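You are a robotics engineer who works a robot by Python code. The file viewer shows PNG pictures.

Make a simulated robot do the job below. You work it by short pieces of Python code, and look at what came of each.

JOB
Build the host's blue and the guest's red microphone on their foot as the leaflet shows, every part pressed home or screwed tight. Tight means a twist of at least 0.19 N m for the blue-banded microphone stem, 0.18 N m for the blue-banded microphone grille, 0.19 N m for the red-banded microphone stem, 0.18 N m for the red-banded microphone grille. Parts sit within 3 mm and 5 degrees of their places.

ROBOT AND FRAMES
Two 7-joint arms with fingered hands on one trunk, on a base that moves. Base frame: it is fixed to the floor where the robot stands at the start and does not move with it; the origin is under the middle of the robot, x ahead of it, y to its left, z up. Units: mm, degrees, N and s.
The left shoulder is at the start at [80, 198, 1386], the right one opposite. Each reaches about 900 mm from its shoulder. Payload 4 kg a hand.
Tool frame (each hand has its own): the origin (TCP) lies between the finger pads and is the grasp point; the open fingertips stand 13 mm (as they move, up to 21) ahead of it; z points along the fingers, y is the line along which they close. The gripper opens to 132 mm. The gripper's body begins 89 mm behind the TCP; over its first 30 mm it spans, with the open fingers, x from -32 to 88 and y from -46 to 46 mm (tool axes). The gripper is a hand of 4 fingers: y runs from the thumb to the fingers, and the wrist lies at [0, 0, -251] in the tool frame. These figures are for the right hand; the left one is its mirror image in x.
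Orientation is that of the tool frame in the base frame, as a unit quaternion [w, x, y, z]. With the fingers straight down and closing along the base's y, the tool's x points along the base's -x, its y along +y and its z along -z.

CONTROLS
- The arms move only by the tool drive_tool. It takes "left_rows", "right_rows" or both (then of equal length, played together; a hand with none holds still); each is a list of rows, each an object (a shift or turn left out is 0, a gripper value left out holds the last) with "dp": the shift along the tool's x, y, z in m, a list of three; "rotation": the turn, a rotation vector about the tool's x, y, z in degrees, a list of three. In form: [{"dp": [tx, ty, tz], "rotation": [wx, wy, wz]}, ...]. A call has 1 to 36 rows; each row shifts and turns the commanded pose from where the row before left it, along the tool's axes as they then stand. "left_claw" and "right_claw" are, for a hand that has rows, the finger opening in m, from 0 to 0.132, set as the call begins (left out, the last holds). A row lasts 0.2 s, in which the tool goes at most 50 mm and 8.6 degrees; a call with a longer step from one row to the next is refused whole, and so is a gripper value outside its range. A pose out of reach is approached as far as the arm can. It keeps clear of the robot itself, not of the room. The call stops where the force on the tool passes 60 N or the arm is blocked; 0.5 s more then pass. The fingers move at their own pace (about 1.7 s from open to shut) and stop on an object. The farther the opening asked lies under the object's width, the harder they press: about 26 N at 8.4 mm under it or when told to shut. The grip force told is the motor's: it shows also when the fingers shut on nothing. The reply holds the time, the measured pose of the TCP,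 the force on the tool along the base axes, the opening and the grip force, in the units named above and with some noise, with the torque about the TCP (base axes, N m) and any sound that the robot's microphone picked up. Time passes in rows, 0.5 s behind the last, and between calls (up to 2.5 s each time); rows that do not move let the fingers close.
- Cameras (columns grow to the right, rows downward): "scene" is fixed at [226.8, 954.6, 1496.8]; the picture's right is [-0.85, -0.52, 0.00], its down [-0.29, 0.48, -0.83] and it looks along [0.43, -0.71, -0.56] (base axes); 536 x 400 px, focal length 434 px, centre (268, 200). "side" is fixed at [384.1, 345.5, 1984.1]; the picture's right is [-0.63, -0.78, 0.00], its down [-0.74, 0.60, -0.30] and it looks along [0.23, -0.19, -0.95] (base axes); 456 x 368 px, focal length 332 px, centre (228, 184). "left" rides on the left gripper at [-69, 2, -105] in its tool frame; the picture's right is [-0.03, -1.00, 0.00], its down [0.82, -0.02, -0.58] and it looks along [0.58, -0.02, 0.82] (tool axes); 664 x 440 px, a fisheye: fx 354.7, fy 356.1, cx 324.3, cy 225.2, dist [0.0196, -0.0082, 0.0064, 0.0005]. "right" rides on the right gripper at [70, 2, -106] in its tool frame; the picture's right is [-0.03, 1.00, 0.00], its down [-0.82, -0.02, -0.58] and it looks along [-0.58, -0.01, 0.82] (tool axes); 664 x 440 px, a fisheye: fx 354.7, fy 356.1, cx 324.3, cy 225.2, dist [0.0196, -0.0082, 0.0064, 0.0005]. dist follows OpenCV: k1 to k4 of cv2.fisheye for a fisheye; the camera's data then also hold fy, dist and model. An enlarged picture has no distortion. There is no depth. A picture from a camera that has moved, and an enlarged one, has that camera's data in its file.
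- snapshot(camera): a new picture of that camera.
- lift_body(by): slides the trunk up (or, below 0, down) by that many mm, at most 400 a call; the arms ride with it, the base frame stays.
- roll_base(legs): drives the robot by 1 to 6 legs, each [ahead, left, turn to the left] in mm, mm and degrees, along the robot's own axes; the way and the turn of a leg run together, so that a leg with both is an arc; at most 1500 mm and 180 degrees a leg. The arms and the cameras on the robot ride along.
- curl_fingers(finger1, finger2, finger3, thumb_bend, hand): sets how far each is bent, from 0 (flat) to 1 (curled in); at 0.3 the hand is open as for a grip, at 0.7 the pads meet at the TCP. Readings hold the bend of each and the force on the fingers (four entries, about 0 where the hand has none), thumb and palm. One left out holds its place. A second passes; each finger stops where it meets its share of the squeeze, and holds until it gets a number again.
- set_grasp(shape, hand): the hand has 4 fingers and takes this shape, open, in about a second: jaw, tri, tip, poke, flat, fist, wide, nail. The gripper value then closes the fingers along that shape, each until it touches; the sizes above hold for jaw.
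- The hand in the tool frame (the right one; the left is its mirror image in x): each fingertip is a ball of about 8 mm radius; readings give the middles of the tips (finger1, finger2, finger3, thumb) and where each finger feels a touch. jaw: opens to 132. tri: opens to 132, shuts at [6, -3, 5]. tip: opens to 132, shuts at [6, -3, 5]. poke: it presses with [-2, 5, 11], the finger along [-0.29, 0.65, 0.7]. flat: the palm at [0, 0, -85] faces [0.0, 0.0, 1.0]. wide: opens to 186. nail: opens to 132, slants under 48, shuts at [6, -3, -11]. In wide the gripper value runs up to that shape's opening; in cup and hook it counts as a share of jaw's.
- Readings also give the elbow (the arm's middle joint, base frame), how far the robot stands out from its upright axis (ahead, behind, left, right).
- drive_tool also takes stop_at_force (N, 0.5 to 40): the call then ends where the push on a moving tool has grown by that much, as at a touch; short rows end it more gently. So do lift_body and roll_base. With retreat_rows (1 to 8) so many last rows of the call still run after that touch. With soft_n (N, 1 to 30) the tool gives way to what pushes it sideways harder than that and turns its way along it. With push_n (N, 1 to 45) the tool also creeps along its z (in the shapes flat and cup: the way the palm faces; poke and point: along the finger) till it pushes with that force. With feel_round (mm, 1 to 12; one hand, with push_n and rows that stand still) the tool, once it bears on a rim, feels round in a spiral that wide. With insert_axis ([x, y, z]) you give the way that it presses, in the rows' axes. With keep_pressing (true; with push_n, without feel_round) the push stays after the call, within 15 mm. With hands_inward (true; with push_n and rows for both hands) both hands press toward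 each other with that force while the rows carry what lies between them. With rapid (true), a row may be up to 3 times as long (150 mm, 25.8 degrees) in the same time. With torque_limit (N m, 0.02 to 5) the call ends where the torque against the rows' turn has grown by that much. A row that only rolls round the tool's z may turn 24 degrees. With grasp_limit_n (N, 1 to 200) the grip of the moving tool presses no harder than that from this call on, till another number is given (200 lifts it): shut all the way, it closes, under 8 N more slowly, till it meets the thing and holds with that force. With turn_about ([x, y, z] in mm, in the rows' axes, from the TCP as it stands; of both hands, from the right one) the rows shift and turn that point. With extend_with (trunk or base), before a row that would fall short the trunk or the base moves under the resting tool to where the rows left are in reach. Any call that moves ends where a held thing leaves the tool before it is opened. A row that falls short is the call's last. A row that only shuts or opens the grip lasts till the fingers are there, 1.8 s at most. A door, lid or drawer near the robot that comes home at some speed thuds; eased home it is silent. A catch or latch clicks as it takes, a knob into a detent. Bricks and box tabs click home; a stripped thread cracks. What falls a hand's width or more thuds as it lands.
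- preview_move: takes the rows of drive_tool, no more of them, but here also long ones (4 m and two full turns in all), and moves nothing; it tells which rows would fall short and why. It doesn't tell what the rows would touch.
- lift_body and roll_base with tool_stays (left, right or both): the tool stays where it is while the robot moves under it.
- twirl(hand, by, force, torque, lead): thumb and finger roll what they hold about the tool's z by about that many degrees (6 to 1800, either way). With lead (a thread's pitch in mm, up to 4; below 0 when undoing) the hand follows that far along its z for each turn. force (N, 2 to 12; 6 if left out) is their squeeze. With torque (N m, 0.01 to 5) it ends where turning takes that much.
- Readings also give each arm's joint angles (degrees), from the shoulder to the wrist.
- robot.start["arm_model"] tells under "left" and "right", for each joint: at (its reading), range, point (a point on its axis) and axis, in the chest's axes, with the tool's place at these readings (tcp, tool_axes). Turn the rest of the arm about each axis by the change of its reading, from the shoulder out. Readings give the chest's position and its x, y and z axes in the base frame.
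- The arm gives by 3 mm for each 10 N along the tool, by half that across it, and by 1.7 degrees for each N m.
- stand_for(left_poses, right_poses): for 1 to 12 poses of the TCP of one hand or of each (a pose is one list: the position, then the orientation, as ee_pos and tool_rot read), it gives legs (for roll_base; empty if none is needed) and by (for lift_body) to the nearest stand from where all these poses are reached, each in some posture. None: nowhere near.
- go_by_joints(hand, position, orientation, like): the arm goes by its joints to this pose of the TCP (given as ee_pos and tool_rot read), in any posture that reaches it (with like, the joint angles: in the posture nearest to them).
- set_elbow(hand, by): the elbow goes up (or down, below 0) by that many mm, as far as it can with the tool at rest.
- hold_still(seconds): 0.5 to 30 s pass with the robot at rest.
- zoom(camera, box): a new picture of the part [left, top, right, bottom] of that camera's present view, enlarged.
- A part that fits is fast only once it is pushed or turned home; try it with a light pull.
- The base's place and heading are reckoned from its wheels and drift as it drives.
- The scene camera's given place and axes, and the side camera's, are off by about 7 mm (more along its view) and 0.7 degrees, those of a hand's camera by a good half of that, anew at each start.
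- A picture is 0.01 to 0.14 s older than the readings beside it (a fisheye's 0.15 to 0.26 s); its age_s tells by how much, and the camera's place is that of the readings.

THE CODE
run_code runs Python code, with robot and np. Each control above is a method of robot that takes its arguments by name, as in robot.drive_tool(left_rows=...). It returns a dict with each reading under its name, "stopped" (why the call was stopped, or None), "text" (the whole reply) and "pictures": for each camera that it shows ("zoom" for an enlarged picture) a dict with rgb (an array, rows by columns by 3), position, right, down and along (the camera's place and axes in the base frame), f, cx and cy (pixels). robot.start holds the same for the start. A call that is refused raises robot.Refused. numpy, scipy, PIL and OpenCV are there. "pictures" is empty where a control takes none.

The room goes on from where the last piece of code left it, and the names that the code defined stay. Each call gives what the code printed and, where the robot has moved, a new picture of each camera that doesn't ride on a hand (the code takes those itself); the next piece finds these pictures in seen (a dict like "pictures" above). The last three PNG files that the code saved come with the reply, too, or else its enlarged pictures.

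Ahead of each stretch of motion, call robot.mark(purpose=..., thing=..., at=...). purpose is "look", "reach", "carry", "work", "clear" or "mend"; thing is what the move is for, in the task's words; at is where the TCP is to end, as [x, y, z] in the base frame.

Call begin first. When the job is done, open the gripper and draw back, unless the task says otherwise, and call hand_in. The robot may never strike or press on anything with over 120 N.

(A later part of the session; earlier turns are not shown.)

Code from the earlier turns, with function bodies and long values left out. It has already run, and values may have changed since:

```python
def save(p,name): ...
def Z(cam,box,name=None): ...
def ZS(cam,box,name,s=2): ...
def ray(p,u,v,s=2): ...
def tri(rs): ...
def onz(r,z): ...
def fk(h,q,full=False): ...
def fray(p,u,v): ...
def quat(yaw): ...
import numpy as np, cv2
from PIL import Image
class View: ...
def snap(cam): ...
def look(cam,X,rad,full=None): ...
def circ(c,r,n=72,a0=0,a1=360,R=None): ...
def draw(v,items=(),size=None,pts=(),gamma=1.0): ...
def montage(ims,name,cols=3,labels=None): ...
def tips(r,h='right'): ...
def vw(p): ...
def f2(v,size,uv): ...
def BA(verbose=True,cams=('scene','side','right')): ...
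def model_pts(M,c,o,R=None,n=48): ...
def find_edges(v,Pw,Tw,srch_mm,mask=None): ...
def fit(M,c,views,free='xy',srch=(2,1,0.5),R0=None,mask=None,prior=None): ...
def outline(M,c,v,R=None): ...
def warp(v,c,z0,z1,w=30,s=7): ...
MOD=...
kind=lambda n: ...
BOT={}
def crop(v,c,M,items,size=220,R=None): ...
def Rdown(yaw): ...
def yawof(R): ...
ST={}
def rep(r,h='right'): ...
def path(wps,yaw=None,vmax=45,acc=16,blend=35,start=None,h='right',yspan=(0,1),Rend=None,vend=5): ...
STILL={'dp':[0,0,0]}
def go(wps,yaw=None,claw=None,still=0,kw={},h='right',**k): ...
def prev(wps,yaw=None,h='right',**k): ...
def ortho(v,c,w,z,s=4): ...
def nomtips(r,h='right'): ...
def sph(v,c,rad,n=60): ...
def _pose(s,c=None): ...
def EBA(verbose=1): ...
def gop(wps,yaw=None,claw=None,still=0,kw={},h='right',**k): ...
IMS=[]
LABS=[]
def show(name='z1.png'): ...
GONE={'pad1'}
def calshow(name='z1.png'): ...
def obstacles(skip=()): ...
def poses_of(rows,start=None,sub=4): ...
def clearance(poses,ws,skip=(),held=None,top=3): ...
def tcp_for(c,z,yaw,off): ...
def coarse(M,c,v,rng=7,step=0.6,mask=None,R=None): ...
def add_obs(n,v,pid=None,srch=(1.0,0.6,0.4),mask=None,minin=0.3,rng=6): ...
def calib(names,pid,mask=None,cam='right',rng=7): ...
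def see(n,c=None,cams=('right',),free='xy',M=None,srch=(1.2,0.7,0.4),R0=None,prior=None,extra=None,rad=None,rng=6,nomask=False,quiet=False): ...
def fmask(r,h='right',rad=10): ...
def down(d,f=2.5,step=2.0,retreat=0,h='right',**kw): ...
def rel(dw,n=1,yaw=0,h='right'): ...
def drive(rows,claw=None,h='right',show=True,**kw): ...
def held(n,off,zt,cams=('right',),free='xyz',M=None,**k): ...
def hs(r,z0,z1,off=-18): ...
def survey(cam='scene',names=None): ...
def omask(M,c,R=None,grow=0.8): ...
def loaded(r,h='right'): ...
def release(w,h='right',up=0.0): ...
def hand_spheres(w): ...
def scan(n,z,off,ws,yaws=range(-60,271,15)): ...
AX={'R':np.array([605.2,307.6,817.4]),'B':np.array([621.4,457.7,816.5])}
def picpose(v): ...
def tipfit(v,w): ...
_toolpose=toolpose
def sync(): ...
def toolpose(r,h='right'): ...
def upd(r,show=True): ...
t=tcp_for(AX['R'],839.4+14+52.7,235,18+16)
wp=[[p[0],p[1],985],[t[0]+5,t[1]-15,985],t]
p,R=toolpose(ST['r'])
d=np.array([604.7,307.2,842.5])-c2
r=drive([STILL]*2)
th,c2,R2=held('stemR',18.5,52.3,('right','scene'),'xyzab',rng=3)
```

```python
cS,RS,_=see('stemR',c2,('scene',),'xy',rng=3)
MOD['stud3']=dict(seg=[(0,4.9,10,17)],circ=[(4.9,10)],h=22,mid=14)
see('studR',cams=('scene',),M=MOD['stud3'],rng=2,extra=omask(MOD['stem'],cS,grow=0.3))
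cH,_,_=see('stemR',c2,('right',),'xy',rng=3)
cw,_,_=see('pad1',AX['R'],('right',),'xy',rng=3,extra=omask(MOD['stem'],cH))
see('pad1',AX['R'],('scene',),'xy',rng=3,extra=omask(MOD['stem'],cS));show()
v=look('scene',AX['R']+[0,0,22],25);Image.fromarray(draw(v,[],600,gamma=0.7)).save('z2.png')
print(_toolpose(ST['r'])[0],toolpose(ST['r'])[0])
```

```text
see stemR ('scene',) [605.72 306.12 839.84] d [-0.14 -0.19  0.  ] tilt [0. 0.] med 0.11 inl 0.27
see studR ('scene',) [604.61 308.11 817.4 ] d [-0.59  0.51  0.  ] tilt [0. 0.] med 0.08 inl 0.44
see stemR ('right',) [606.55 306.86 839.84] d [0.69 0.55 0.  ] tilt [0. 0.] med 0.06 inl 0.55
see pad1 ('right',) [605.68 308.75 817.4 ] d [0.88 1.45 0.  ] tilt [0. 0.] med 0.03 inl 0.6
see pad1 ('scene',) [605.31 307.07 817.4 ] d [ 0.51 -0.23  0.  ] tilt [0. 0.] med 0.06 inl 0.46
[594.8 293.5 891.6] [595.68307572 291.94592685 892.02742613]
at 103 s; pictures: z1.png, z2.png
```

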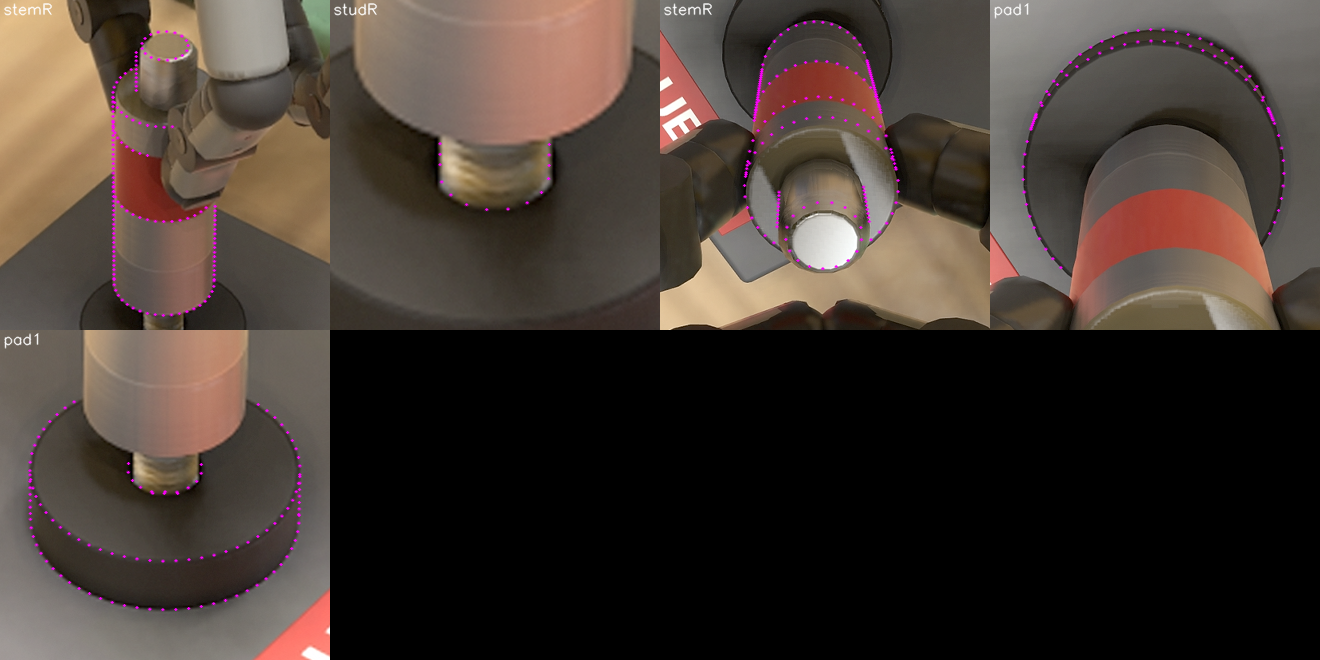

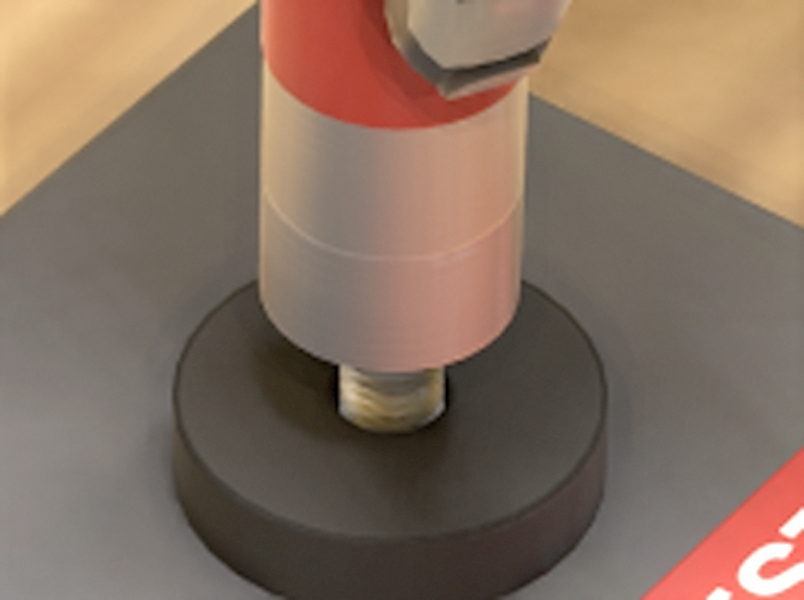

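```python
robot.mark(purpose='work',thing='red-banded microphone stem',at=tcp_for(AX['R'],880,235,18).tolist())
r=drive([{'dp':[0,-0.0009,-0.0003]},{'dp':[0,-0.0009,0]},STILL])
r=drive([STILL]*5,push_n=5)
r=drive([STILL]*1)
def stemcheck(n,ax):
    p,R=toolpose(ST['r']);c=p+R@[18,0,52.3]
    cH,RH,_=see(n,c,('right',),'xyab',rng=3,quiet=True)
    cw,_,_=see('pad1',AX[ax],('right',),'xy',rng=3,extra=omask(MOD['stem'],cH),quiet=True)
    cS,RS,_=see(n,np.r_[AX[ax][:2],c[2]],('scene',),'xyz',rng=3,prior=[0.05,0.05,10],quiet=True)
    print('stem in tool',(R.T@(cH-p)).round(2),'axis',RH[:,2].round(3),'stem-washer',(cH-cw).round(2),'in tool',(R.T@(cH-cw)).round(2)[:2],'scene',cS.round(2),'ee',_toolpose(ST['r'])[0])
stemcheck('stemR','R');show()
```

```text
t 103.4 p [592.7 292.8 889.3] yaw -124.9 tilt 0.3 F [-0.6, 0.8, -1.4] T [-0.01, -0.01, 0.02] w 18.6 g 17.9 ff [16.9, 0.0, 0.0, 0.1, 16.9, 0.0] J7 -143.2 chest 1388.8 | stop: None
    right_touch: [[18.9, 13.1, 4.8], -, -, [17.7, -11.5, 4.3]] / right joints allow a turn about the tool's z of: [330.0, -30.0]
t 104.5 p [593.1 293.7 886.1] yaw -124.9 tilt 0.5 F [0.8, 3.1, 3.0] T [0.05, -0.06, -0.02] w 18.0 g 18.1 ff [17.2, 0.0, 0.0, 0.1, 17.3, 0.0] J7 -142.4 chest 1388.8 | stop: None
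    left_mean force: [0.08, 0.14, -0.08] / right_mean force: [1.01, 1.52, 0.74] / right_touch: [[19.3, 12.6, 5.1], -, -, [17.1, -12.5, 3.8]] / right joints allow a turn about the tool's z of: [320.0, -30.0]
t 104.8 p [593.2 293.8 886.1] yaw -124.9 tilt 0.5 F [0.6, 1.7, 3.7] T [0.07, -0.03, 0.0] w 18.0 g 18.7 ff [16.9, 0.0, 0.0, 0.1, 17.6, 0.0] J7 -142.4 chest 1388.8 | stop: None
    left_mean force: [0.24, 0.28, 0.02] / right_mean force: [0.53, 2.26, 4.27] / right_touch: [[19.1, 12.7, 4.5], -, -, [17.6, -12.3, 4.0]] / right joints allow a turn about the tool's z of: [320.0, -30.0]
stem in tool [17.48  0.65 52.29] axis [0.004 0.    1.   ] stem-washer [-0.05 -0.06 16.51] in tool [ 0.05 -0.08] scene [604.8  307.9  833.82] ee [593.8 295.2 885.5]
at 105 s; pictures: scene, side, z1.png
```

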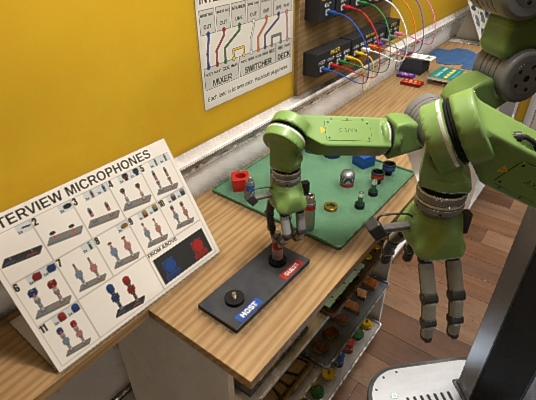

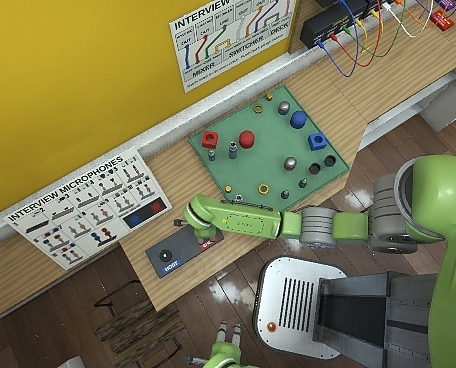

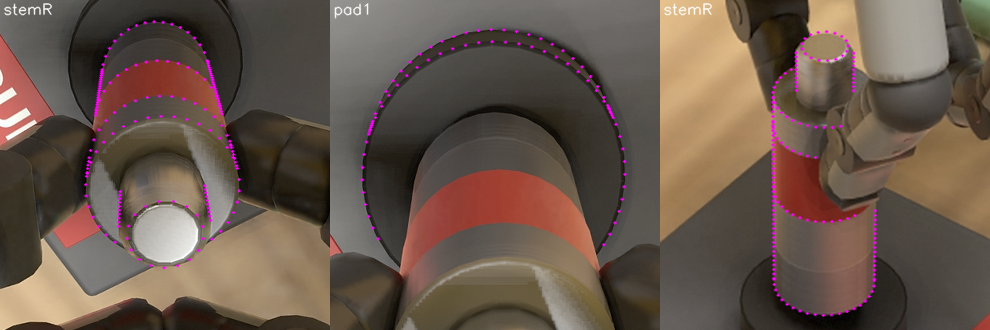

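```python
def taxis(r,pt,h='right'):
    p,R=toolpose(r,h);F=np.array(r.get(h+'_mean force') or r[h+'_ft_force']);T=np.array(r[h+'_wrist_torque'])
    return round(float(T[2]-np.cross(R@np.array(pt)/1000,F)[2]),3)
def turn(deg,pt,step=8.5,dz=0,still=0,**kw):
    n=int(np.ceil(abs(deg)/step))
    r=drive([{'dp':[0,0,dz/n/1000],'rotation':[0,0,deg/n]}]*n+[STILL]*still,turn_about=list(pt),**kw)
    print('    axis torque',taxis(r,pt));return r
PT=[17.7,0.5,0]
r=turn(150,PT,push_n=4,torque_limit=0.22,still=2)
stemcheck('stemR','R');show()
```

```text
t 109.0 p [606.6 326.  885.5] yaw 85.5 tilt 0.0 F [1.4, 2.0, 3.0] T [-0.04, 0.02, 0.06] w 18.0 g 18.1 ff [17.1, 0.0, 0.1, 0.1, 18.2, 0.0] J7 4.7 chest 1388.3 | stop: None
    left_mean force: [0.42, -0.29, -0.02] / right_mean force: [1.75, 1.22, 2.38] / right_touch: [[17.4, 12.7, 5.3], -, -, [18.2, -12.3, 4.7]] / right joints allow a turn about the tool's z of: [170.0, -180.0]
    axis torque 0.031
stem in tool [17.39  0.27 52.3 ] axis [-0.004 -0.006  1.   ] stem-washer [-0.17 -0.27 15.77] in tool [0.29 0.14] scene [604.8  307.9  833.27] ee [607.  326.6 884.8]
at 109 s; pictures: scene, side, z1.png
```

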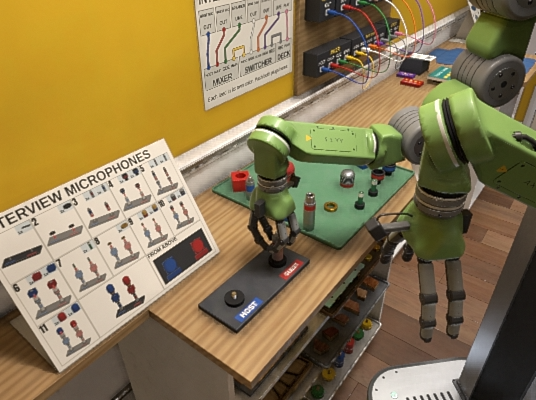

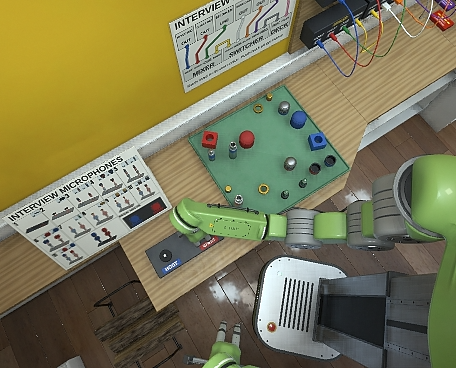

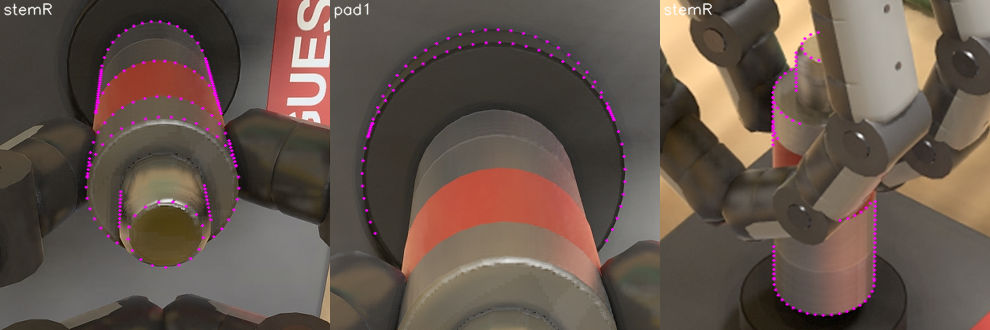

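```python
try:
    r=turn(155,PT,step=20,push_n=4,torque_limit=0.22,still=2)
except robot.Refused as e:
    print('refused',e);r=turn(155,PT,push_n=4,torque_limit=0.22,still=2)
stemcheck('stemR','R');show()
```

```text
refused row 1 steps farther than a row can; nothing moved
t 113.7 p [609.7 291.9 883.7] yaw -70.1 tilt 0.4 F [2.1, 2.5, 5.1] T [0.12, 0.0, -0.01] w 17.6 g 17.9 ff [19.0, 0.0, 0.0, 0.1, 16.5, 0.1] J7 151.1 chest 1388.3 | stop: None
    left_mean force: [0.24, 0.16, -0.36] / right_mean force: [1.47, 1.65, 2.96] / right_touch: [[17.7, 13.0, 5.0], -, -, [17.9, -11.2, 4.7]] / right joints allow a turn about the tool's z of: [20.0, -340.0]
    axis torque 0.024
stem in tool [17.44  1.42 52.29] axis [-0.002  0.005  1.   ] stem-washer [-0.06  0.34 14.12] in tool [0.45 0.03] scene [605.44 306.71 831.31] ee [609.5 293.2 883.8]
at 114 s; pictures: scene, side, z1.png
```

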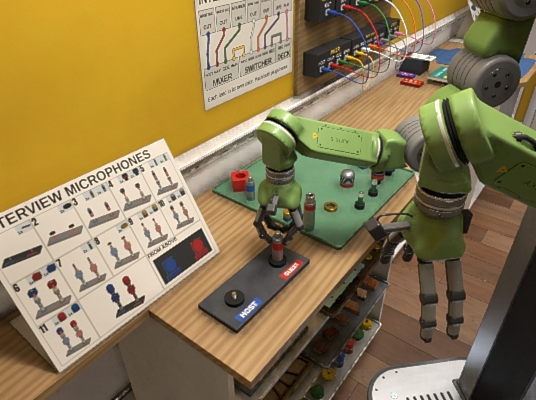

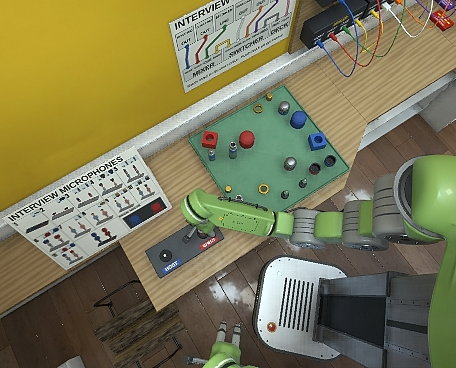

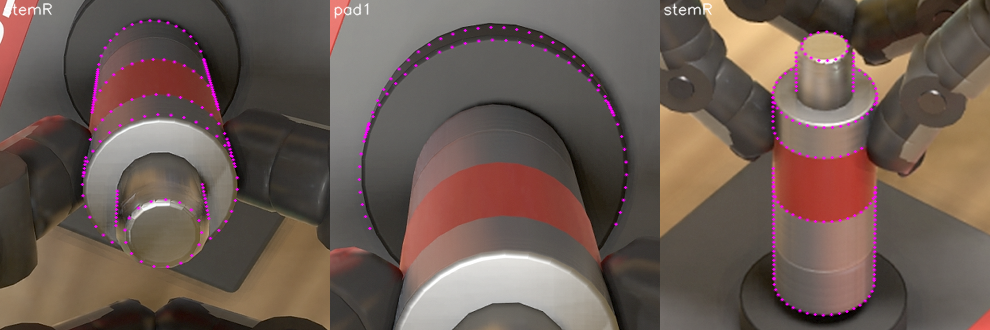

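```python
SAX={'R':np.array([604.8,307.9]),'B':np.array([621.8,454.8])}   # axes as the scene camera sees them
def zof(n,ax,z,M=None,rng=4):
    M=M or MOD[kind(n)];c=np.r_[SAX[ax],z];v=look('scene',c+[0,0,M['h']/2],max(35,M['h']*.6));mk=fmask(ST['r']);best=None
    for dz in np.arange(-rng,rng+.1,1.0):
        try: c2,R,inf=fit(M,c+[0,0,dz],[v],'z',(0.7,0.4),None,mk)
        except ValueError: continue
        if best is None or inf['inl']>best[1]: best=(c2[2],inf['inl'])
    print('    z of',n,round(best[0],2),'inl',best[1]);return best[0]
def rewind(n,pt,zt,claw,target_j7=-160,centre=True,M=None):
    r=release(claw)
    a=r['right_joint angles'][6]-target_j7
    k=int(np.ceil(a/24))
    r=drive([{'dp':[0,0,0],'rotation':[0,0,-a/k]}]*k+[STILL]*3,turn_about=list(pt),rapid=True)
    p,R=toolpose(r);c,_,_=see(n,p+R@[pt[0],pt[1],zt],('right',),'xy',rng=3,quiet=True,M=M);e=R.T@(c-p)-[pt[0],pt[1],zt];print('    off',e.round(2));IMS.clear();LABS.clear()
    return e
zof('stemR','R',832.5)
e=rewind('stemR',[17.8,0,0],52.0,42)
zof('stemR','R',832.5)
```

```text
    z of stemR 832.58 inl 0.56
t 116.2 p [609.5 291.9 884. ] yaw -70.1 tilt 0.5 F [0.7, 0.1, 0.3] T [0.0, 0.0, -0.01] w 41.6 g 0.0 ff [0.0, 0.0, 0.1, 0.0, 0.0, 0.0] J7 151.0 chest 1388.3 | stop: None
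    left_mean force: [-0.2, -0.16, -0.03] / right_mean force: [0.25, 0.41, 0.39] / right joints allow a turn about the tool's z of: [20.0, -340.0]
t 119.4 p [593.8 291.7 883.3] yaw -118.8 tilt 0.3 F [-0.3, -0.7, 0.6] T [-0.01, 0.0, 0.03] w 41.6 g 0.2 ff [0.0, 0.0, 0.1, 0.1, 0.0, 0.0] J7 -149.7 chest 1388.3 | stop: None
    left_mean force: [-0.19, -0.25, -0.3] / right_mean force: [0.09, 0.13, 0.24] / right joints allow a turn about the tool's z of: [330.0, -30.0]
    off [ 1.98  1.15 -0.  ]
    z of stemR 832.55 inl 0.51
at 119 s; pictures: scene, side, 544_zoom.png, 550_zoom.png, 552_zoom.png
```

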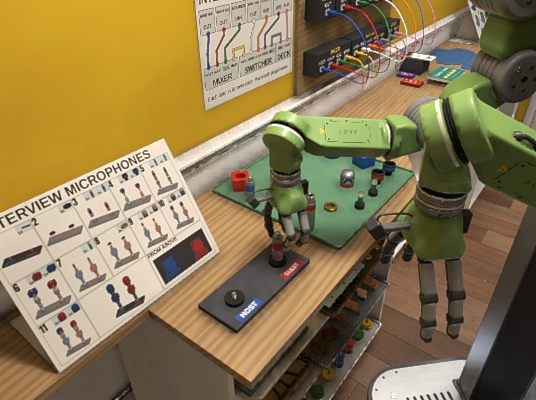

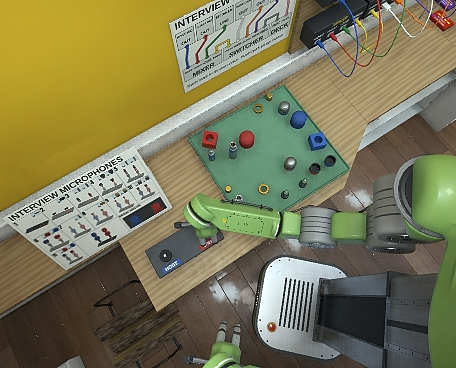

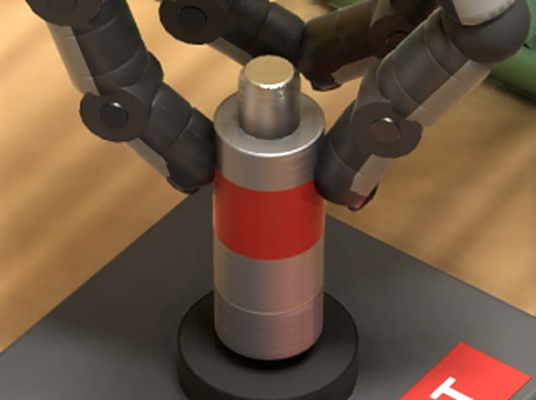

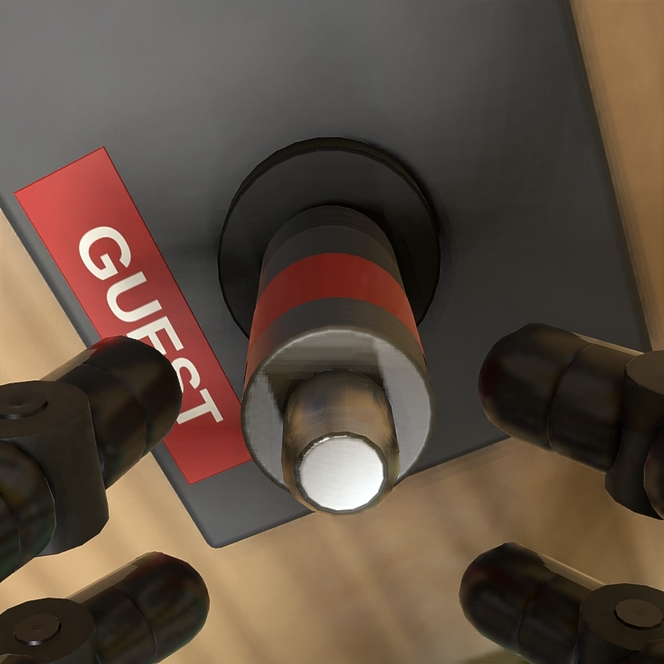

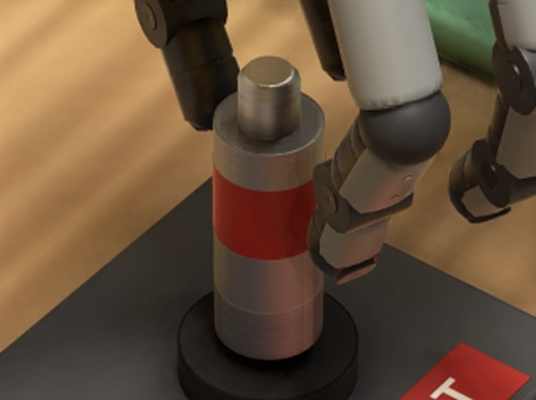

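```python
def offs(n,pt,zb,M=None):
    p,R=toolpose(ST['r']);c0=p+R@[pt[0],pt[1],0];c0[2]=zb
    c,_,_=see(n,c0,('right',),'xy',rng=4,quiet=True,M=M);e=R.T@(c-c0);IMS.clear();LABS.clear();print('    off',e.round(2)[:2]);return e
def rewind(pt,claw,target_j7=-160,ang=None):
    r=release(claw)
    a=ang or min(306,r['right_joint angles'][6]-target_j7)
    k=int(np.ceil(a/24))
    return drive([{'dp':[0,0,0],'rotation':[0,0,-a/k]}]*k+[STILL]*3,turn_about=list(pt),rapid=True,show=False)
def regrip(n,pt,zb,claw=8,f=18,M=None,dz=0):
    e=offs(n,pt,zb,M)
    if np.hypot(e[0],e[1])>5: raise RuntimeError('far off')
    return drive([{'dp':[e[0]/1000,e[1]/1000,dz/1000]}]+[STILL]*3,claw=claw,grasp_limit_n=f)
PT=[17.8,0,0];zb=832.55
for i in range(2):
    regrip('stemR',PT,zb)
    r=turn(305,PT,push_n=4,torque_limit=0.22)
    zb=zof('stemR','R',zb-1.2)
    if r['stopped']: break
    rewind(PT,42)
```

```text
off [2.32 0.91]
t 120.7 p [596.3 292.8 881. ] yaw -118.9 tilt 0.4 F [-1.2, 1.5, -0.3] T [0.01, 0.05, 0.07] w 18.5 g 17.9 ff [15.3, 0.1, 0.0, 0.0, 17.3, 0.1] J7 -149.6 chest 1388.3 | stop: None
    left_mean force: [-0.03, 0.05, 0.07] / right_mean force: [-1.22, 1.12, 0.17] / right_touch: [[17.6, 12.6, 5.1], -, -, [19.1, -12.0, 4.7]] / right joints allow a turn about the tool's z of: [330.0, -30.0]
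t 128.3 p [611.4 292.2 879.4] yaw -63.8 tilt 0.6 F [-1.6, -1.6, 3.9] T [0.05, 0.05, 0.04] w 18.4 g 18.1 ff [16.7, 0.0, 0.0, 0.1, 19.2, 0.0] J7 145.5 chest 1388.1 | stop: None
    right_touch: [[18.5, 13.0, 4.9], -, -, [17.8, -12.1, 5.2]] / right joints allow a turn about the tool's z of: [20.0, -330.0]
    axis torque 0.002
    z of stemR 831.34 inl 0.52
t 130.3 p [611.6 292.5 879.1] yaw -63.7 tilt 0.5 F [-0.2, 0.6, -0.4] T [-0.02, -0.01, 0.02] w 42.4 g 0.0 ff [0.0, 0.1, 0.0, 0.1, 0.0, 0.0] J7 145.5 chest 1388.2 | stop: None
    left_mean force: [0.04, -0.06, 0.09] / right_mean force: [-0.61, -0.4, 1.01] / right joints allow a turn about the tool's z of: [20.0, -330.0]
    off [-0.   -0.51]
t 135.2 p [595.7 293.9 878.7] yaw -118.2 tilt 0.3 F [0.6, 1.1, 0.1] T [-0.01, 0.05, -0.03] w 19.7 g 18.1 ff [15.6, 0.0, 0.0, 0.0, 15.7, 0.0] J7 -150.5 chest 1388.2 | stop: None
    left_mean force: [-0.14, 0.0, 0.01] / right_mean force: [0.73, 0.71, 0.22] / right_touch: [[18.0, 12.7, 4.6], -, -, [16.9, -11.6, 4.0]] / right joints allow a turn about the tool's z of: [330.0, -20.0]
t 142.8 p [612.5 293.  875.1] yaw -63.4 tilt 0.7 F [-1.1, 1.1, 3.5] T [0.07, 0.04, 0.06] w 18.8 g 18.0 ff [16.8, 0.0, 0.1, 0.0, 17.3, 0.0] J7 145.6 chest 1388.6 | stop: None
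    right_touch: [[17.5, 12.4, 4.8], -, -, [16.7, -13.2, 4.8]] / right joints allow a turn about the tool's z of: [20.0, -330.0]
    axis torque 0.051
    z of stemR 830.32 inl 0.51
t 144.4 p [612.8 292.2 874.2] yaw -63.2 tilt 0.5 F [-1.4, 0.0, -0.1] T [0.0, -0.03, -0.01] w 42.2 g 0.0 ff [0.0, 0.0, 0.0, 0.0, 0.0, 0.0] J7 145.6 chest 1388.0 | stop: None
    left_mean force: [-0.01, -0.03, -0.25] / right_mean force: [-0.58, 0.05, 1.1] / right joints allow a turn about the tool's z of: [20.0, -330.0]
at 148 s; pictures: scene, side, 561_zoom.png, 567_zoom.png, 573_zoom.png
```

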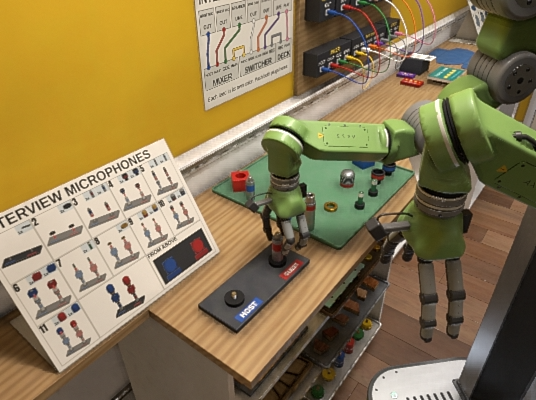

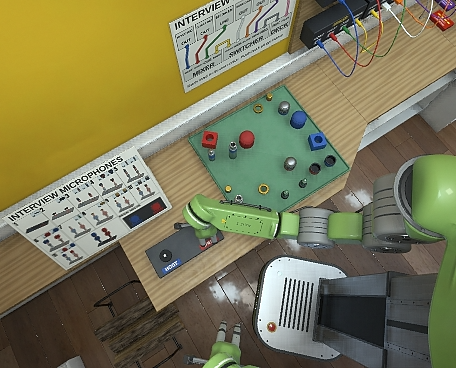

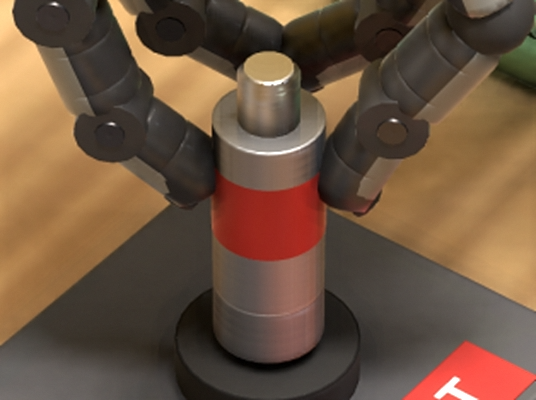

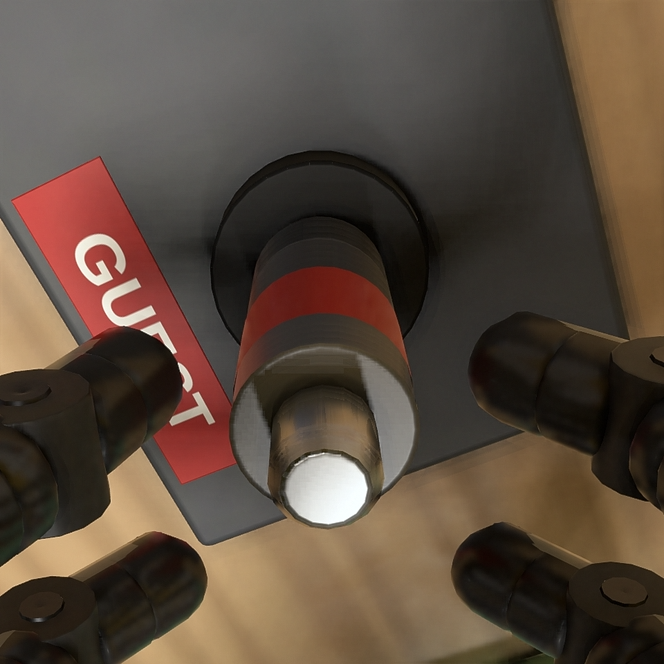

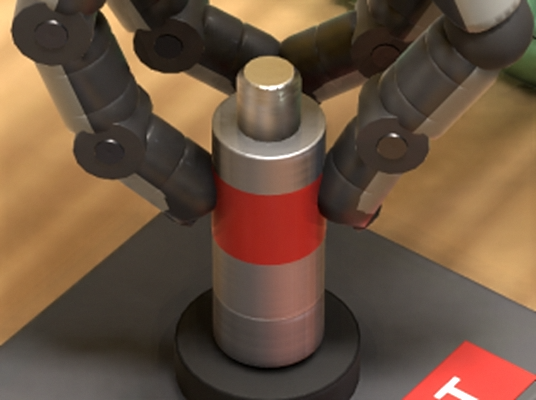

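```python
def rewind(pt,claw,ztcp=None,target_j7=-160,ang=None):
    r=release(claw)
    a=ang or min(306,r['right_joint angles'][6]-target_j7)
    k=int(np.ceil(a/24));dz=0 if ztcp is None else toolpose(r)[0][2]-ztcp
    return drive([{'dp':[0,0,dz/k/1000],'rotation':[0,0,-a/k]}]*k+[STILL]*3,turn_about=list(pt),rapid=True,show=False)
for i in range(3):
    regrip('stemR',PT,zb,f=22,dz=max(-3,toolpose(ST['r'])[0][2]-(zb+49)) if i==0 else 0)
    r=turn(305,PT,push_n=3,torque_limit=0.2)
    zb=zof('stemR','R',zb-1.2)
    if r['stopped']: break
    if i<2: rewind(PT,42,zb+49)
Image.fromarray(draw(look('scene',AX['R']+[0,0,22],60),[],500,gamma=0.7)).save('z2.png')
```

```text
off [0.17 0.21]
t 149.4 p [596.  293.8 877.3] yaw -117.5 tilt 0.2 F [-1.9, -0.5, -0.1] T [-0.04, 0.02, 0.0] w 17.5 g 22.3 ff [20.2, 0.0, 0.0, 0.0, 20.8, 0.1] J7 -151.3 chest 1388.0 | stop: None
    left_mean force: [0.14, 0.18, 0.02] / right_mean force: [-0.15, 0.02, 0.01] / right_touch: [[17.8, 13.3, 5.1], -, -, [17.7, -12.2, 3.9]] / right joints allow a turn about the tool's z of: [330.0, -20.0]
t 157.1 p [612.2 292.7 873.8] yaw -62.6 tilt 0.4 F [-2.1, -1.8, 2.9] T [-0.01, 0.11, 0.08] w 17.1 g 21.8 ff [20.2, 0.0, 0.1, 0.0, 23.2, 0.0] J7 145.0 chest 1388.3 | stop: None
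    right_touch: [[17.5, 11.8, 3.2], -, -, [18.6, -12.5, 5.6]] / right joints allow a turn about the tool's z of: [20.0, -330.0]
    axis torque 0.032
    z of stemR 828.36 inl 0.45
t 159.7 p [611.9 292.7 874.2] yaw -62.6 tilt 0.5 F [1.0, 0.2, -0.1] T [0.01, -0.01, -0.01] w 42.2 g 0.0 ff [0.1, 0.0, 0.0, 0.0, 0.1, 0.0] J7 144.8 chest 1388.1 | stop: None
    left_mean force: [0.0, -0.08, -0.17] / right_mean force: [0.04, -0.24, -0.04] / right joints allow a turn about the tool's z of: [30.0, -330.0]
    off [-2.21  0.19]
t 164.2 p [596.4 292.5 875.2] yaw -117.8 tilt 0.4 F [-1.2, 2.0, 1.7] T [-0.04, 0.03, 0.04] w 18.5 g 21.5 ff [20.1, 0.0, 0.1, 0.0, 21.4, 0.1] J7 -151.3 chest 1388.1 | stop: None
    left_mean force: [0.06, 0.27, -0.08] / right_mean force: [-0.69, 0.38, -0.11] / right_touch: [[19.2, 11.8, 5.6], -, -, [18.5, -13.5, 4.8]] / right joints allow a turn about the tool's z of: [330.0, -20.0]
t 171.3 p [620.5 298.2 872.8] yaw -27.3 tilt 0.7 F [0.0, 1.6, 2.1] T [0.02, 0.04, 0.12] w 17.5 g 22.5 ff [22.8, 0.1, 0.0, 0.0, 21.9, 0.1] J7 110.8 chest 1388.1 | stop: stopped in row 33 (right hand): the torque grew by the amount asked; the commanded pose is now the measured one
    right_touch: [[17.6, 13.4, 5.5], -, -, [18.1, -11.9, 4.8]] / right joints allow a turn about the tool's z of: [60.0, -290.0] / stopped in row 33 (right hand): the torque grew by the amount asked; the commanded pose is now the measured one
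    axis torque 0.145
    z of stemR 828.03 inl 0.43
at 171 s; pictures: scene, side, z2.png
```

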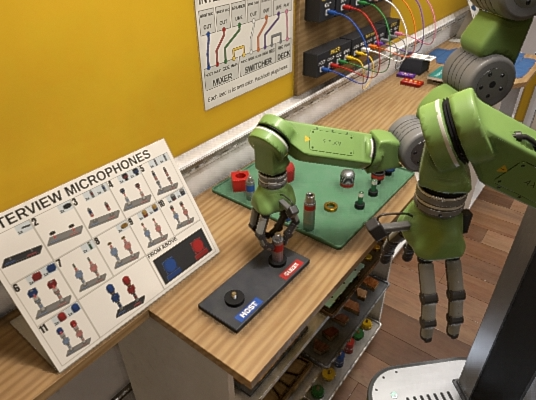

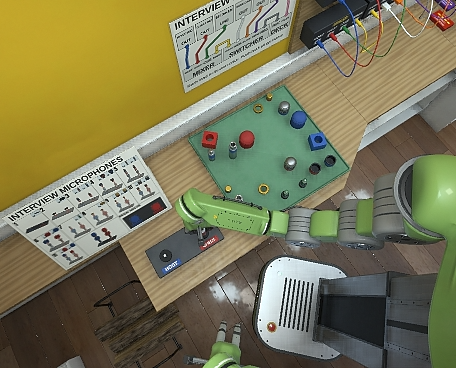

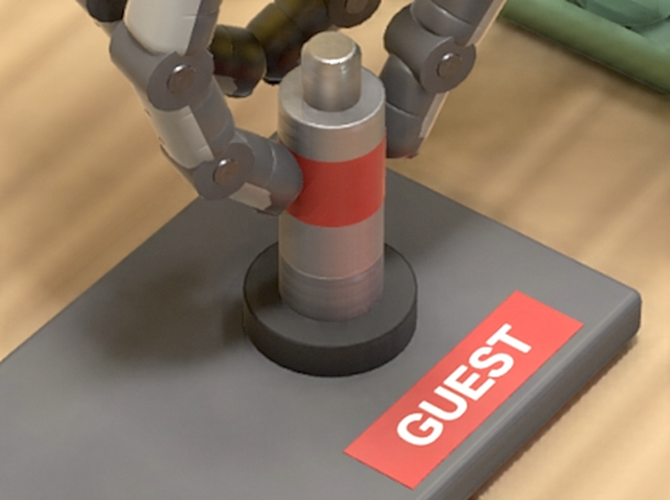

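```python
def tighten(pt,goal=0.28,maxdeg=36,step=2.0,**kw):
    ts=[taxis(upd(robot.hold_still(seconds=0.5),False),pt) for _ in range(2)];t0=float(np.mean(ts));print('    torque now',ts)
    y0=yawof(toolpose(ST['r'])[1])
    r=turn(maxdeg,pt,step=step,torque_limit=max(0.05,goal-t0),**kw);print('    turned',round((y0-yawof(toolpose(r)[1])+180)%360-180,1));return r
r=tighten(PT)
print(r['text'][-400:])
see('studB',cams=('scene',),M=MOD['stud2'],rng=3);show()
```

```text
torque now [0.094, 0.141]
t 173.7 p [618.9 298.2 873.9] yaw -32.4 tilt 0.8 F [0.5, 1.5, 0.0] T [-0.04, 0.03, 0.27] w 17.5 g 22.2 ff [23.0, 0.1, 0.0, 0.0, 22.2, 0.0] J7 115.5 chest 1388.1 | stop: stopped in row 4 (right hand): the torque grew by the amount asked; the commanded pose is now the measured one
    right_touch: [[18.2, 12.6, 4.6], -, -, [18.1, -12.1, 5.1]] / right joints allow a turn about the tool's z of: [50.0, -300.0] / stopped in row 4 (right hand): the torque grew by the amount asked; the commanded pose is now the measured one
    axis torque 0.297
    turned 5.2
 the tool's z of: [50.0, -300.0]
trunk travel left (down, up): [-798.0, 42.0]
robot x, y, heading: [110.8, 113.7, 40.0]
stands out: [570.0, 275.0, 275.0, 275.0]
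chest position: [115.0, 115.1, 1388.1]
chest axes: [[0.7644, 0.6447, -0.0018], [-0.6447, 0.7644, 0.0001], [0.0014, 0.0011, 1.0]]
stopped in row 4 (right hand): the torque grew by the amount asked; the commanded pose is now the measured one
see studB ('scene',) [621.98 454.67 816.5 ] d [ 0.58 -3.03  0.  ] tilt [0. 0.] med 0.04 inl 0.6
at 174 s; pictures: scene, side, z1.png
```

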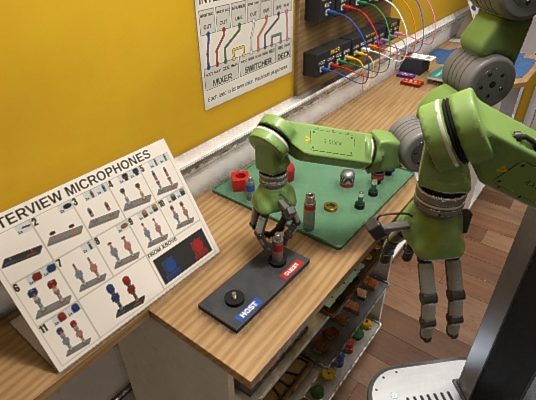

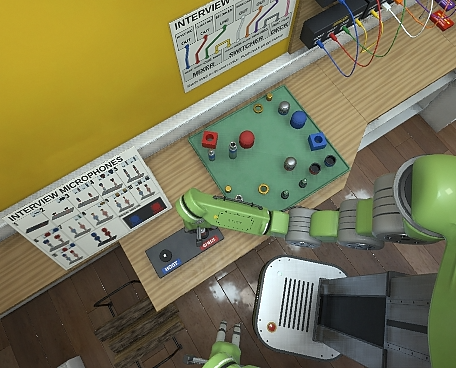

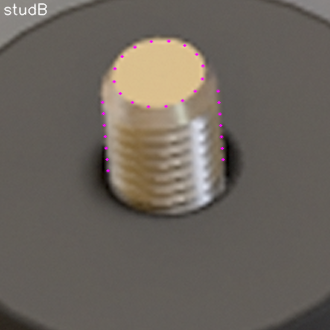

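```python
robot.mark(purpose='clear',thing='red-banded microphone stem',at=(toolpose(ST['r'])[0]+[0,0,50]).tolist())
r=release(44)
BOT['stemr']=np.r_[AX['R'][:2],827.6]
p,R=toolpose(r)
t=tcp_for(BOT['stemB'],902,118,18)
robot.mark(purpose='reach',thing='blue-banded microphone stem',at=[t[0],t[1],860])
wp=[p+[0,0,85],[t[0]-8,t[1]+6,955],t]
k=dict(blend=40,yspan=(0.05,0.95))
print(clearance(poses_of(path(wp,118,**k)),[44],top=4))
r=gop(wp,118,still=3,**k)
c,_,_=see('stemB');show()
t=tcp_for(c,860,118,18);print(clearance(poses_of(path([t],118)),[44,5],skip=['stemB']))
if np.linalg.norm(c-BOT['stemB'])<4:
    r=gop([t],118,still=3)
    regrip('stemB',PT,807.1,f=18)
    th,c2,R2=held('stemB',18,52.7,('right','scene'),'xyab',rng=3);show()
```

```text
t 175.3 p [619.8 298.1 872.6] yaw -32.7 tilt 0.8 F [0.0, -0.6, 0.4] T [-0.02, -0.02, 0.0] w 43.2 g 0.2 ff [0.1, 0.1, 0.0, 0.0, 0.0, 0.1] J7 115.9 chest 1388.1 | stop: None
    left_mean force: [-0.23, -0.14, -0.07] / right_mean force: [0.11, 0.3, 0.03] / right joints allow a turn about the tool's z of: [50.0, -300.0]
[('stemr', 6.4), ('stemB', 18.9), ('bodyB', 25.5), ('studR', 28.8)]
t 181.6 p [803.5 122.8 902.2] yaw 117.7 tilt 0.1 F [0.0, 0.1, 0.8] T [-0.01, 0.0, 0.0] w 43.4 g 0.1 ff [0.0, 0.0, 0.0, 0.0, 0.0, 0.0] J7 -55.2 chest 1388.7 | stop: None
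    left_mean force: [0.13, 0.34, -0.37] / right_mean force: [0.0, 0.1, -0.03] / right joints allow a turn about the tool's z of: [230.0, -120.0]
see stemB ('right',) [812.44 108.31 807.17] d [-0.12 -0.1   0.  ] tilt [0. 0.] med 0.08 inl 0.71
[('bodyB', 17.7), ('cubeR', 18.1), ('capB', 74.2)]
t 183.0 p [804.8 125.6 859.6] yaw 118.3 tilt 0.2 F [0.8, 0.0, 0.2] T [-0.02, 0.0, -0.04] w 43.4 g 0.0 ff [0.0, 0.1, 0.0, 0.1, 0.0, 0.1] J7 -50.9 chest 1388.7 | stop: None
    left_mean force: [0.21, -0.27, -0.12] / right_mean force: [0.03, 0.13, -0.35] / right joints allow a turn about the tool's z of: [220.0, -120.0]
    off [ 1.08 -0.7 ]
t 184.2 p [805.2 125.  859.6] yaw 118.3 tilt 0.3 F [0.4, -0.2, 0.5] T [-0.03, 0.0, 0.0] w 19.4 g 18.7 ff [16.2, 0.0, 0.0, 0.1, 16.1, 0.0] J7 -50.8 chest 1388.7 | stop: None
    left_mean force: [0.06, -0.13, -0.08] / right_mean force: [-0.07, 0.22, 0.36] / right_touch: [[18.8, 12.1, 5.4], -, -, [18.6, -11.9, 3.7]] / right joints allow a turn about the tool's z of: [220.0, -120.0]
see stemB ('right', 'scene') [813.52 109.17 806.78] d [-0.24 -0.32  0.  ] tilt [-0.4  0. ] med 0.09 inl 0.35
   in tool [18.17  0.36 52.7 ] axis [-0.011 -0.008 -1.   ]
at 184 s; pictures: scene, side, z1.png
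```

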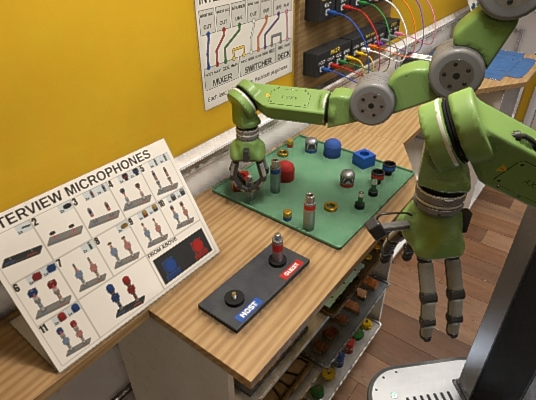

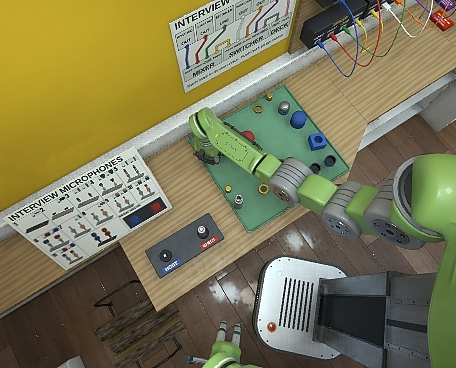

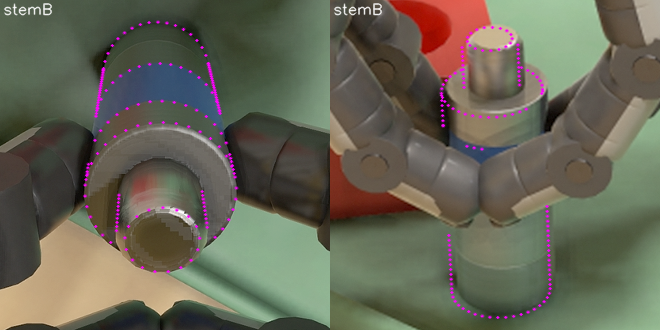

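```python
fs,fd=snap('scene'),snap('side')
LF=[tri([fs.ray(*a),fd.ray(*b)])[0] for a,b in [((218.5,250),(171.5,207)),((163,138.5),(135,147)),((58.5,372),(66,270))]]
print(np.round(LF))
LU=LF[2]-LF[0];LV=LF[1]-LF[0]
LP=np.array([LF[0]+a*LU+b*LV for a in np.linspace(0,1,40) for b in np.linspace(0,1,30)])
_clear=clearance
def clearance(poses,ws,skip=(),held=None,top=3):
    out=_clear(poses,ws,skip,held,top=30)
    from scipy.spatial import cKDTree
    T=cKDTree(LP);S=hand_spheres(np.max(ws));S=np.vstack([S,[[0,0,z,48] for z in(-150,-190,-230,-260)]]+([held] if held is not None else []))
    d=min((T.query(p+S[:,:3]@R.T)[0]-S[:,3]).min() for p,R in poses[::2])
    return sorted(out+[('leaflet',round(float(d),1))],key=lambda x:x[1])[:top]
GONE.add('stemB')
p,R=toolpose(ST['r']);YW=250
t=tcp_for(AX['B'],839+14+52.7,YW,18+16)
robot.mark(purpose='carry',thing='blue-banded microphone stem to the host stud',at=tcp_for(AX['B'],886,YW,18).tolist())
wp=[[p[0],p[1],975],[720,250,985],[t[0]+10,t[1]-10,975],t];k=dict(blend=55,yspan=(0.08,0.98))
cl=clearance(poses_of(path(wp,YW,**k)),[19],held=hs(12.4,-10,42,18),top=4);print(cl)
if cl[0][1]>8:
    r=gop(wp,YW,still=3,**k)
    th,c2,R2=held('stemB',18,52.7,('right','scene'),'xyzab',rng=3)
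    cs,_,_=see('studB',M=MOD['stud2'],rng=4,extra=omask(MOD['stem'],c2));see('studB',M=MOD['stud2'],cams=('scene',),rng=4);held('stemB',18,52.7,('right',),'xyab',rng=3);show()
```

```text
[[ 753.  339.  811.]
 [ 896.  321. 1064.]
 [ 800.  751.  806.]]
[('studB', 17.4), ('bodyB', 19.9), ('cubeR', 20.1), ('stemr', 76.0)]
t 190.0 p [608.5 426.6 904.6] yaw -110.3 tilt 0.2 F [-0.5, 0.1, -0.5] T [-0.01, 0.01, -0.01] w 18.7 g 17.8 ff [17.0, 0.1, 0.0, 0.1, 16.9, 0.0] J7 -143.0 chest 1391.6 | stop: None
    left_mean force: [0.3, 0.22, 0.13] / right_mean force: [-0.06, -0.18, -0.77] / right_touch: [[19.3, 13.1, 5.5], -, -, [18.3, -12.2, 5.2]] / right joints allow a turn about the tool's z of: [320.0, -30.0]
see stemB ('right', 'scene') [615.12 443.1  850.76] d [ 0.52 -0.24 -1.12] tilt [ 0.2 -0.2] med 0.07 inl 0.45
   in tool [17.95  0.57 53.81] axis [-0.008 -0.005 -1.   ]
see studB ('right',) [620.77 456.8  816.5 ] d [-0.63 -0.9   0.  ] tilt [0. 0.] med 0.06 inl 0.7
see studB ('scene',) [622.11 454.43 816.5 ] d [ 0.71 -3.27  0.  ] tilt [0. 0.] med 0.06 inl 0.57
see stemB ('right',) [615.21 443.36 851.88] d [0.61 0.02 0.  ] tilt [ 0.1 -0.2] med 0.04 inl 0.65
   in tool [18.22  0.56 52.7 ] axis [-0.006 -0.005 -1.   ]
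at 190 s; pictures: scene, side, z1.png
```

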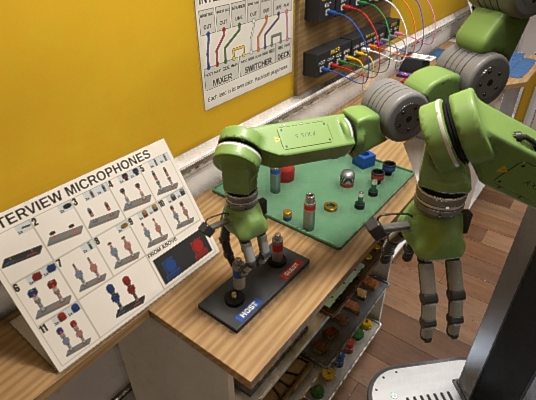

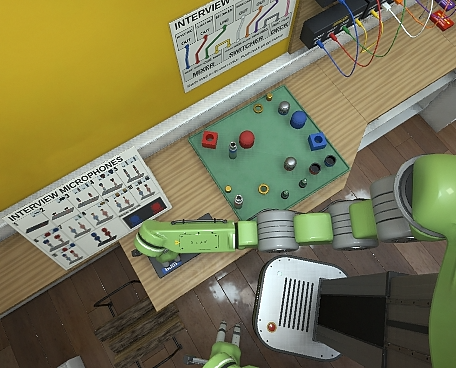

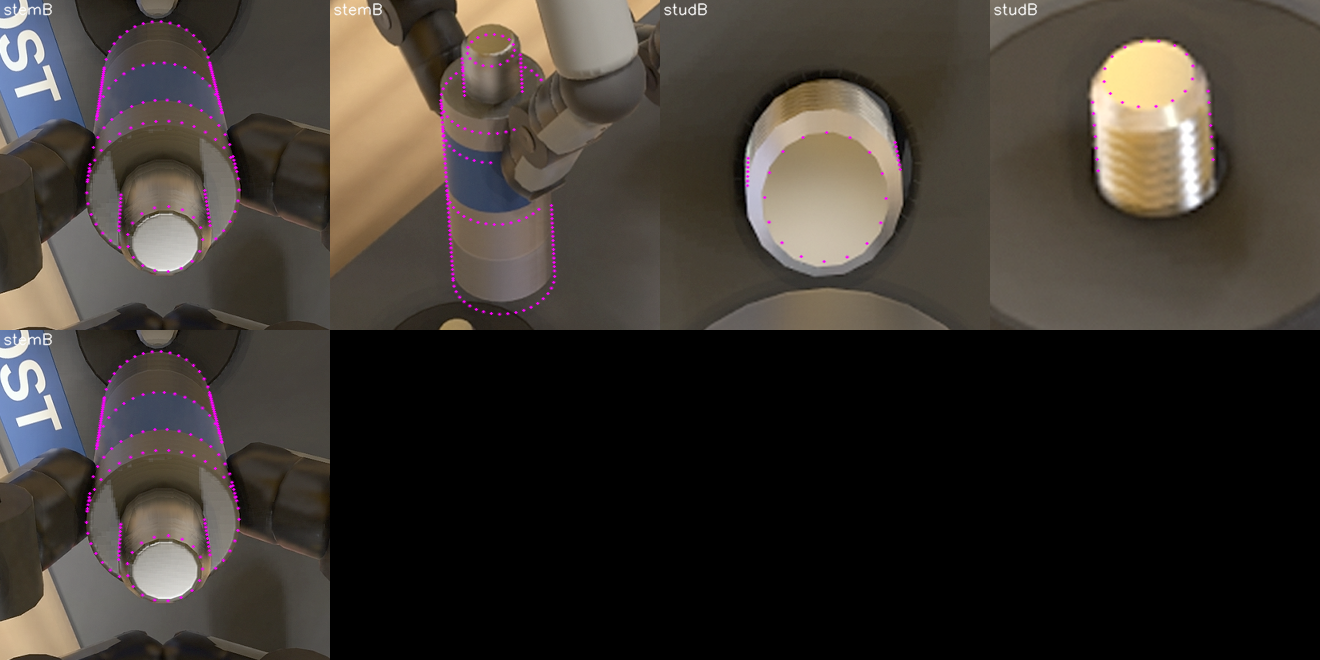

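```python
cw,_,_=see('pad1',cs,('right',),'xy',rng=3,extra=omask(MOD['stem'],c2));dws=cs-cw;print('stud-washer',dws)
AX['B']=np.array([620.9,456.8,816.5])
p,R=toolpose(ST['r']);d=np.array([620.8,456.8,841.5])-np.array([615.2,443.4,851.9])
r=go([p+[d[0],d[1],-4],p+d],YW,still=3,blend=5)
th,cH,_=held('stemB',18,52.7,('right',),'xyab',rng=3)
cw,_,_=see('pad1',AX['B'],('right',),'xy',rng=3,extra=omask(MOD['stem'],cH));e=cw+dws-cH;print('err',e);show()
r=drive(rel([e[0],e[1],-1])+rel([0,0,-12],8),stop_at_force=3)
```

```text
see pad1 ('right',) [620.79 456.06 816.5 ] d [ 0.02 -0.74  0.  ] tilt [0. 0.] med 0.06 inl 0.6
stud-washer [-0.02053182  0.73670145  0.        ]
t 191.3 p [614.7 439.5 892.5] yaw -109.8 tilt 0.3 F [-0.1, -0.4, 0.4] T [-0.02, 0.03, 0.02] w 18.7 g 17.4 ff [16.9, 0.1, 0.0, 0.0, 17.2, 0.1] J7 -140.8 chest 1391.6 | stop: None
    left_mean force: [-0.1, 0.08, -0.14] / right_mean force: [0.07, -0.08, -1.14] / right_touch: [[18.7, 12.7, 4.8], -, -, [17.8, -12.7, 5.3]] / right joints allow a turn about the tool's z of: [320.0, -30.0]
see stemB ('right',) [621.68 456.37 839.74] d [0.62 0.05 0.  ] tilt [ 0.1 -0.7] med 0.04 inl 0.65
   in tool [18.25  0.57 52.7 ] axis [-0.007 -0.005 -1.   ]
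see pad1 ('right',) [621.35 456.32 816.5 ] d [ 0.45 -0.48  0.  ] tilt [0. 0.] med 0.05 inl 0.57
err [ -0.34982191   0.68891642 -23.24209311]
t 193.4 p [614.6 441.1 885.2] yaw -109.6 tilt 0.1 F [-1.5, 2.3, -2.4] T [-0.03, 0.07, 0.03] w 18.7 g 17.4 ff [15.8, 0.1, 0.0, 0.0, 17.6, 0.1] J7 -140.2 chest 1391.6 | stop: stopped in row 8 (right hand): the force on the tool changed by as much as was asked; the commanded pose now lies on the row's line, as far along as the tool got
    right_touch: [[19.2, 12.1, 4.8], -, -, [19.1, -12.0, 4.9]] / right joints allow a turn about the tool's z of: [320.0, -30.0] / stopped in row 8 (right hand): the force on the tool changed by as much as was asked; the commanded pose now lies on the row's line, as far along as the tool got
at 193 s; pictures: scene, side, z1.png
```

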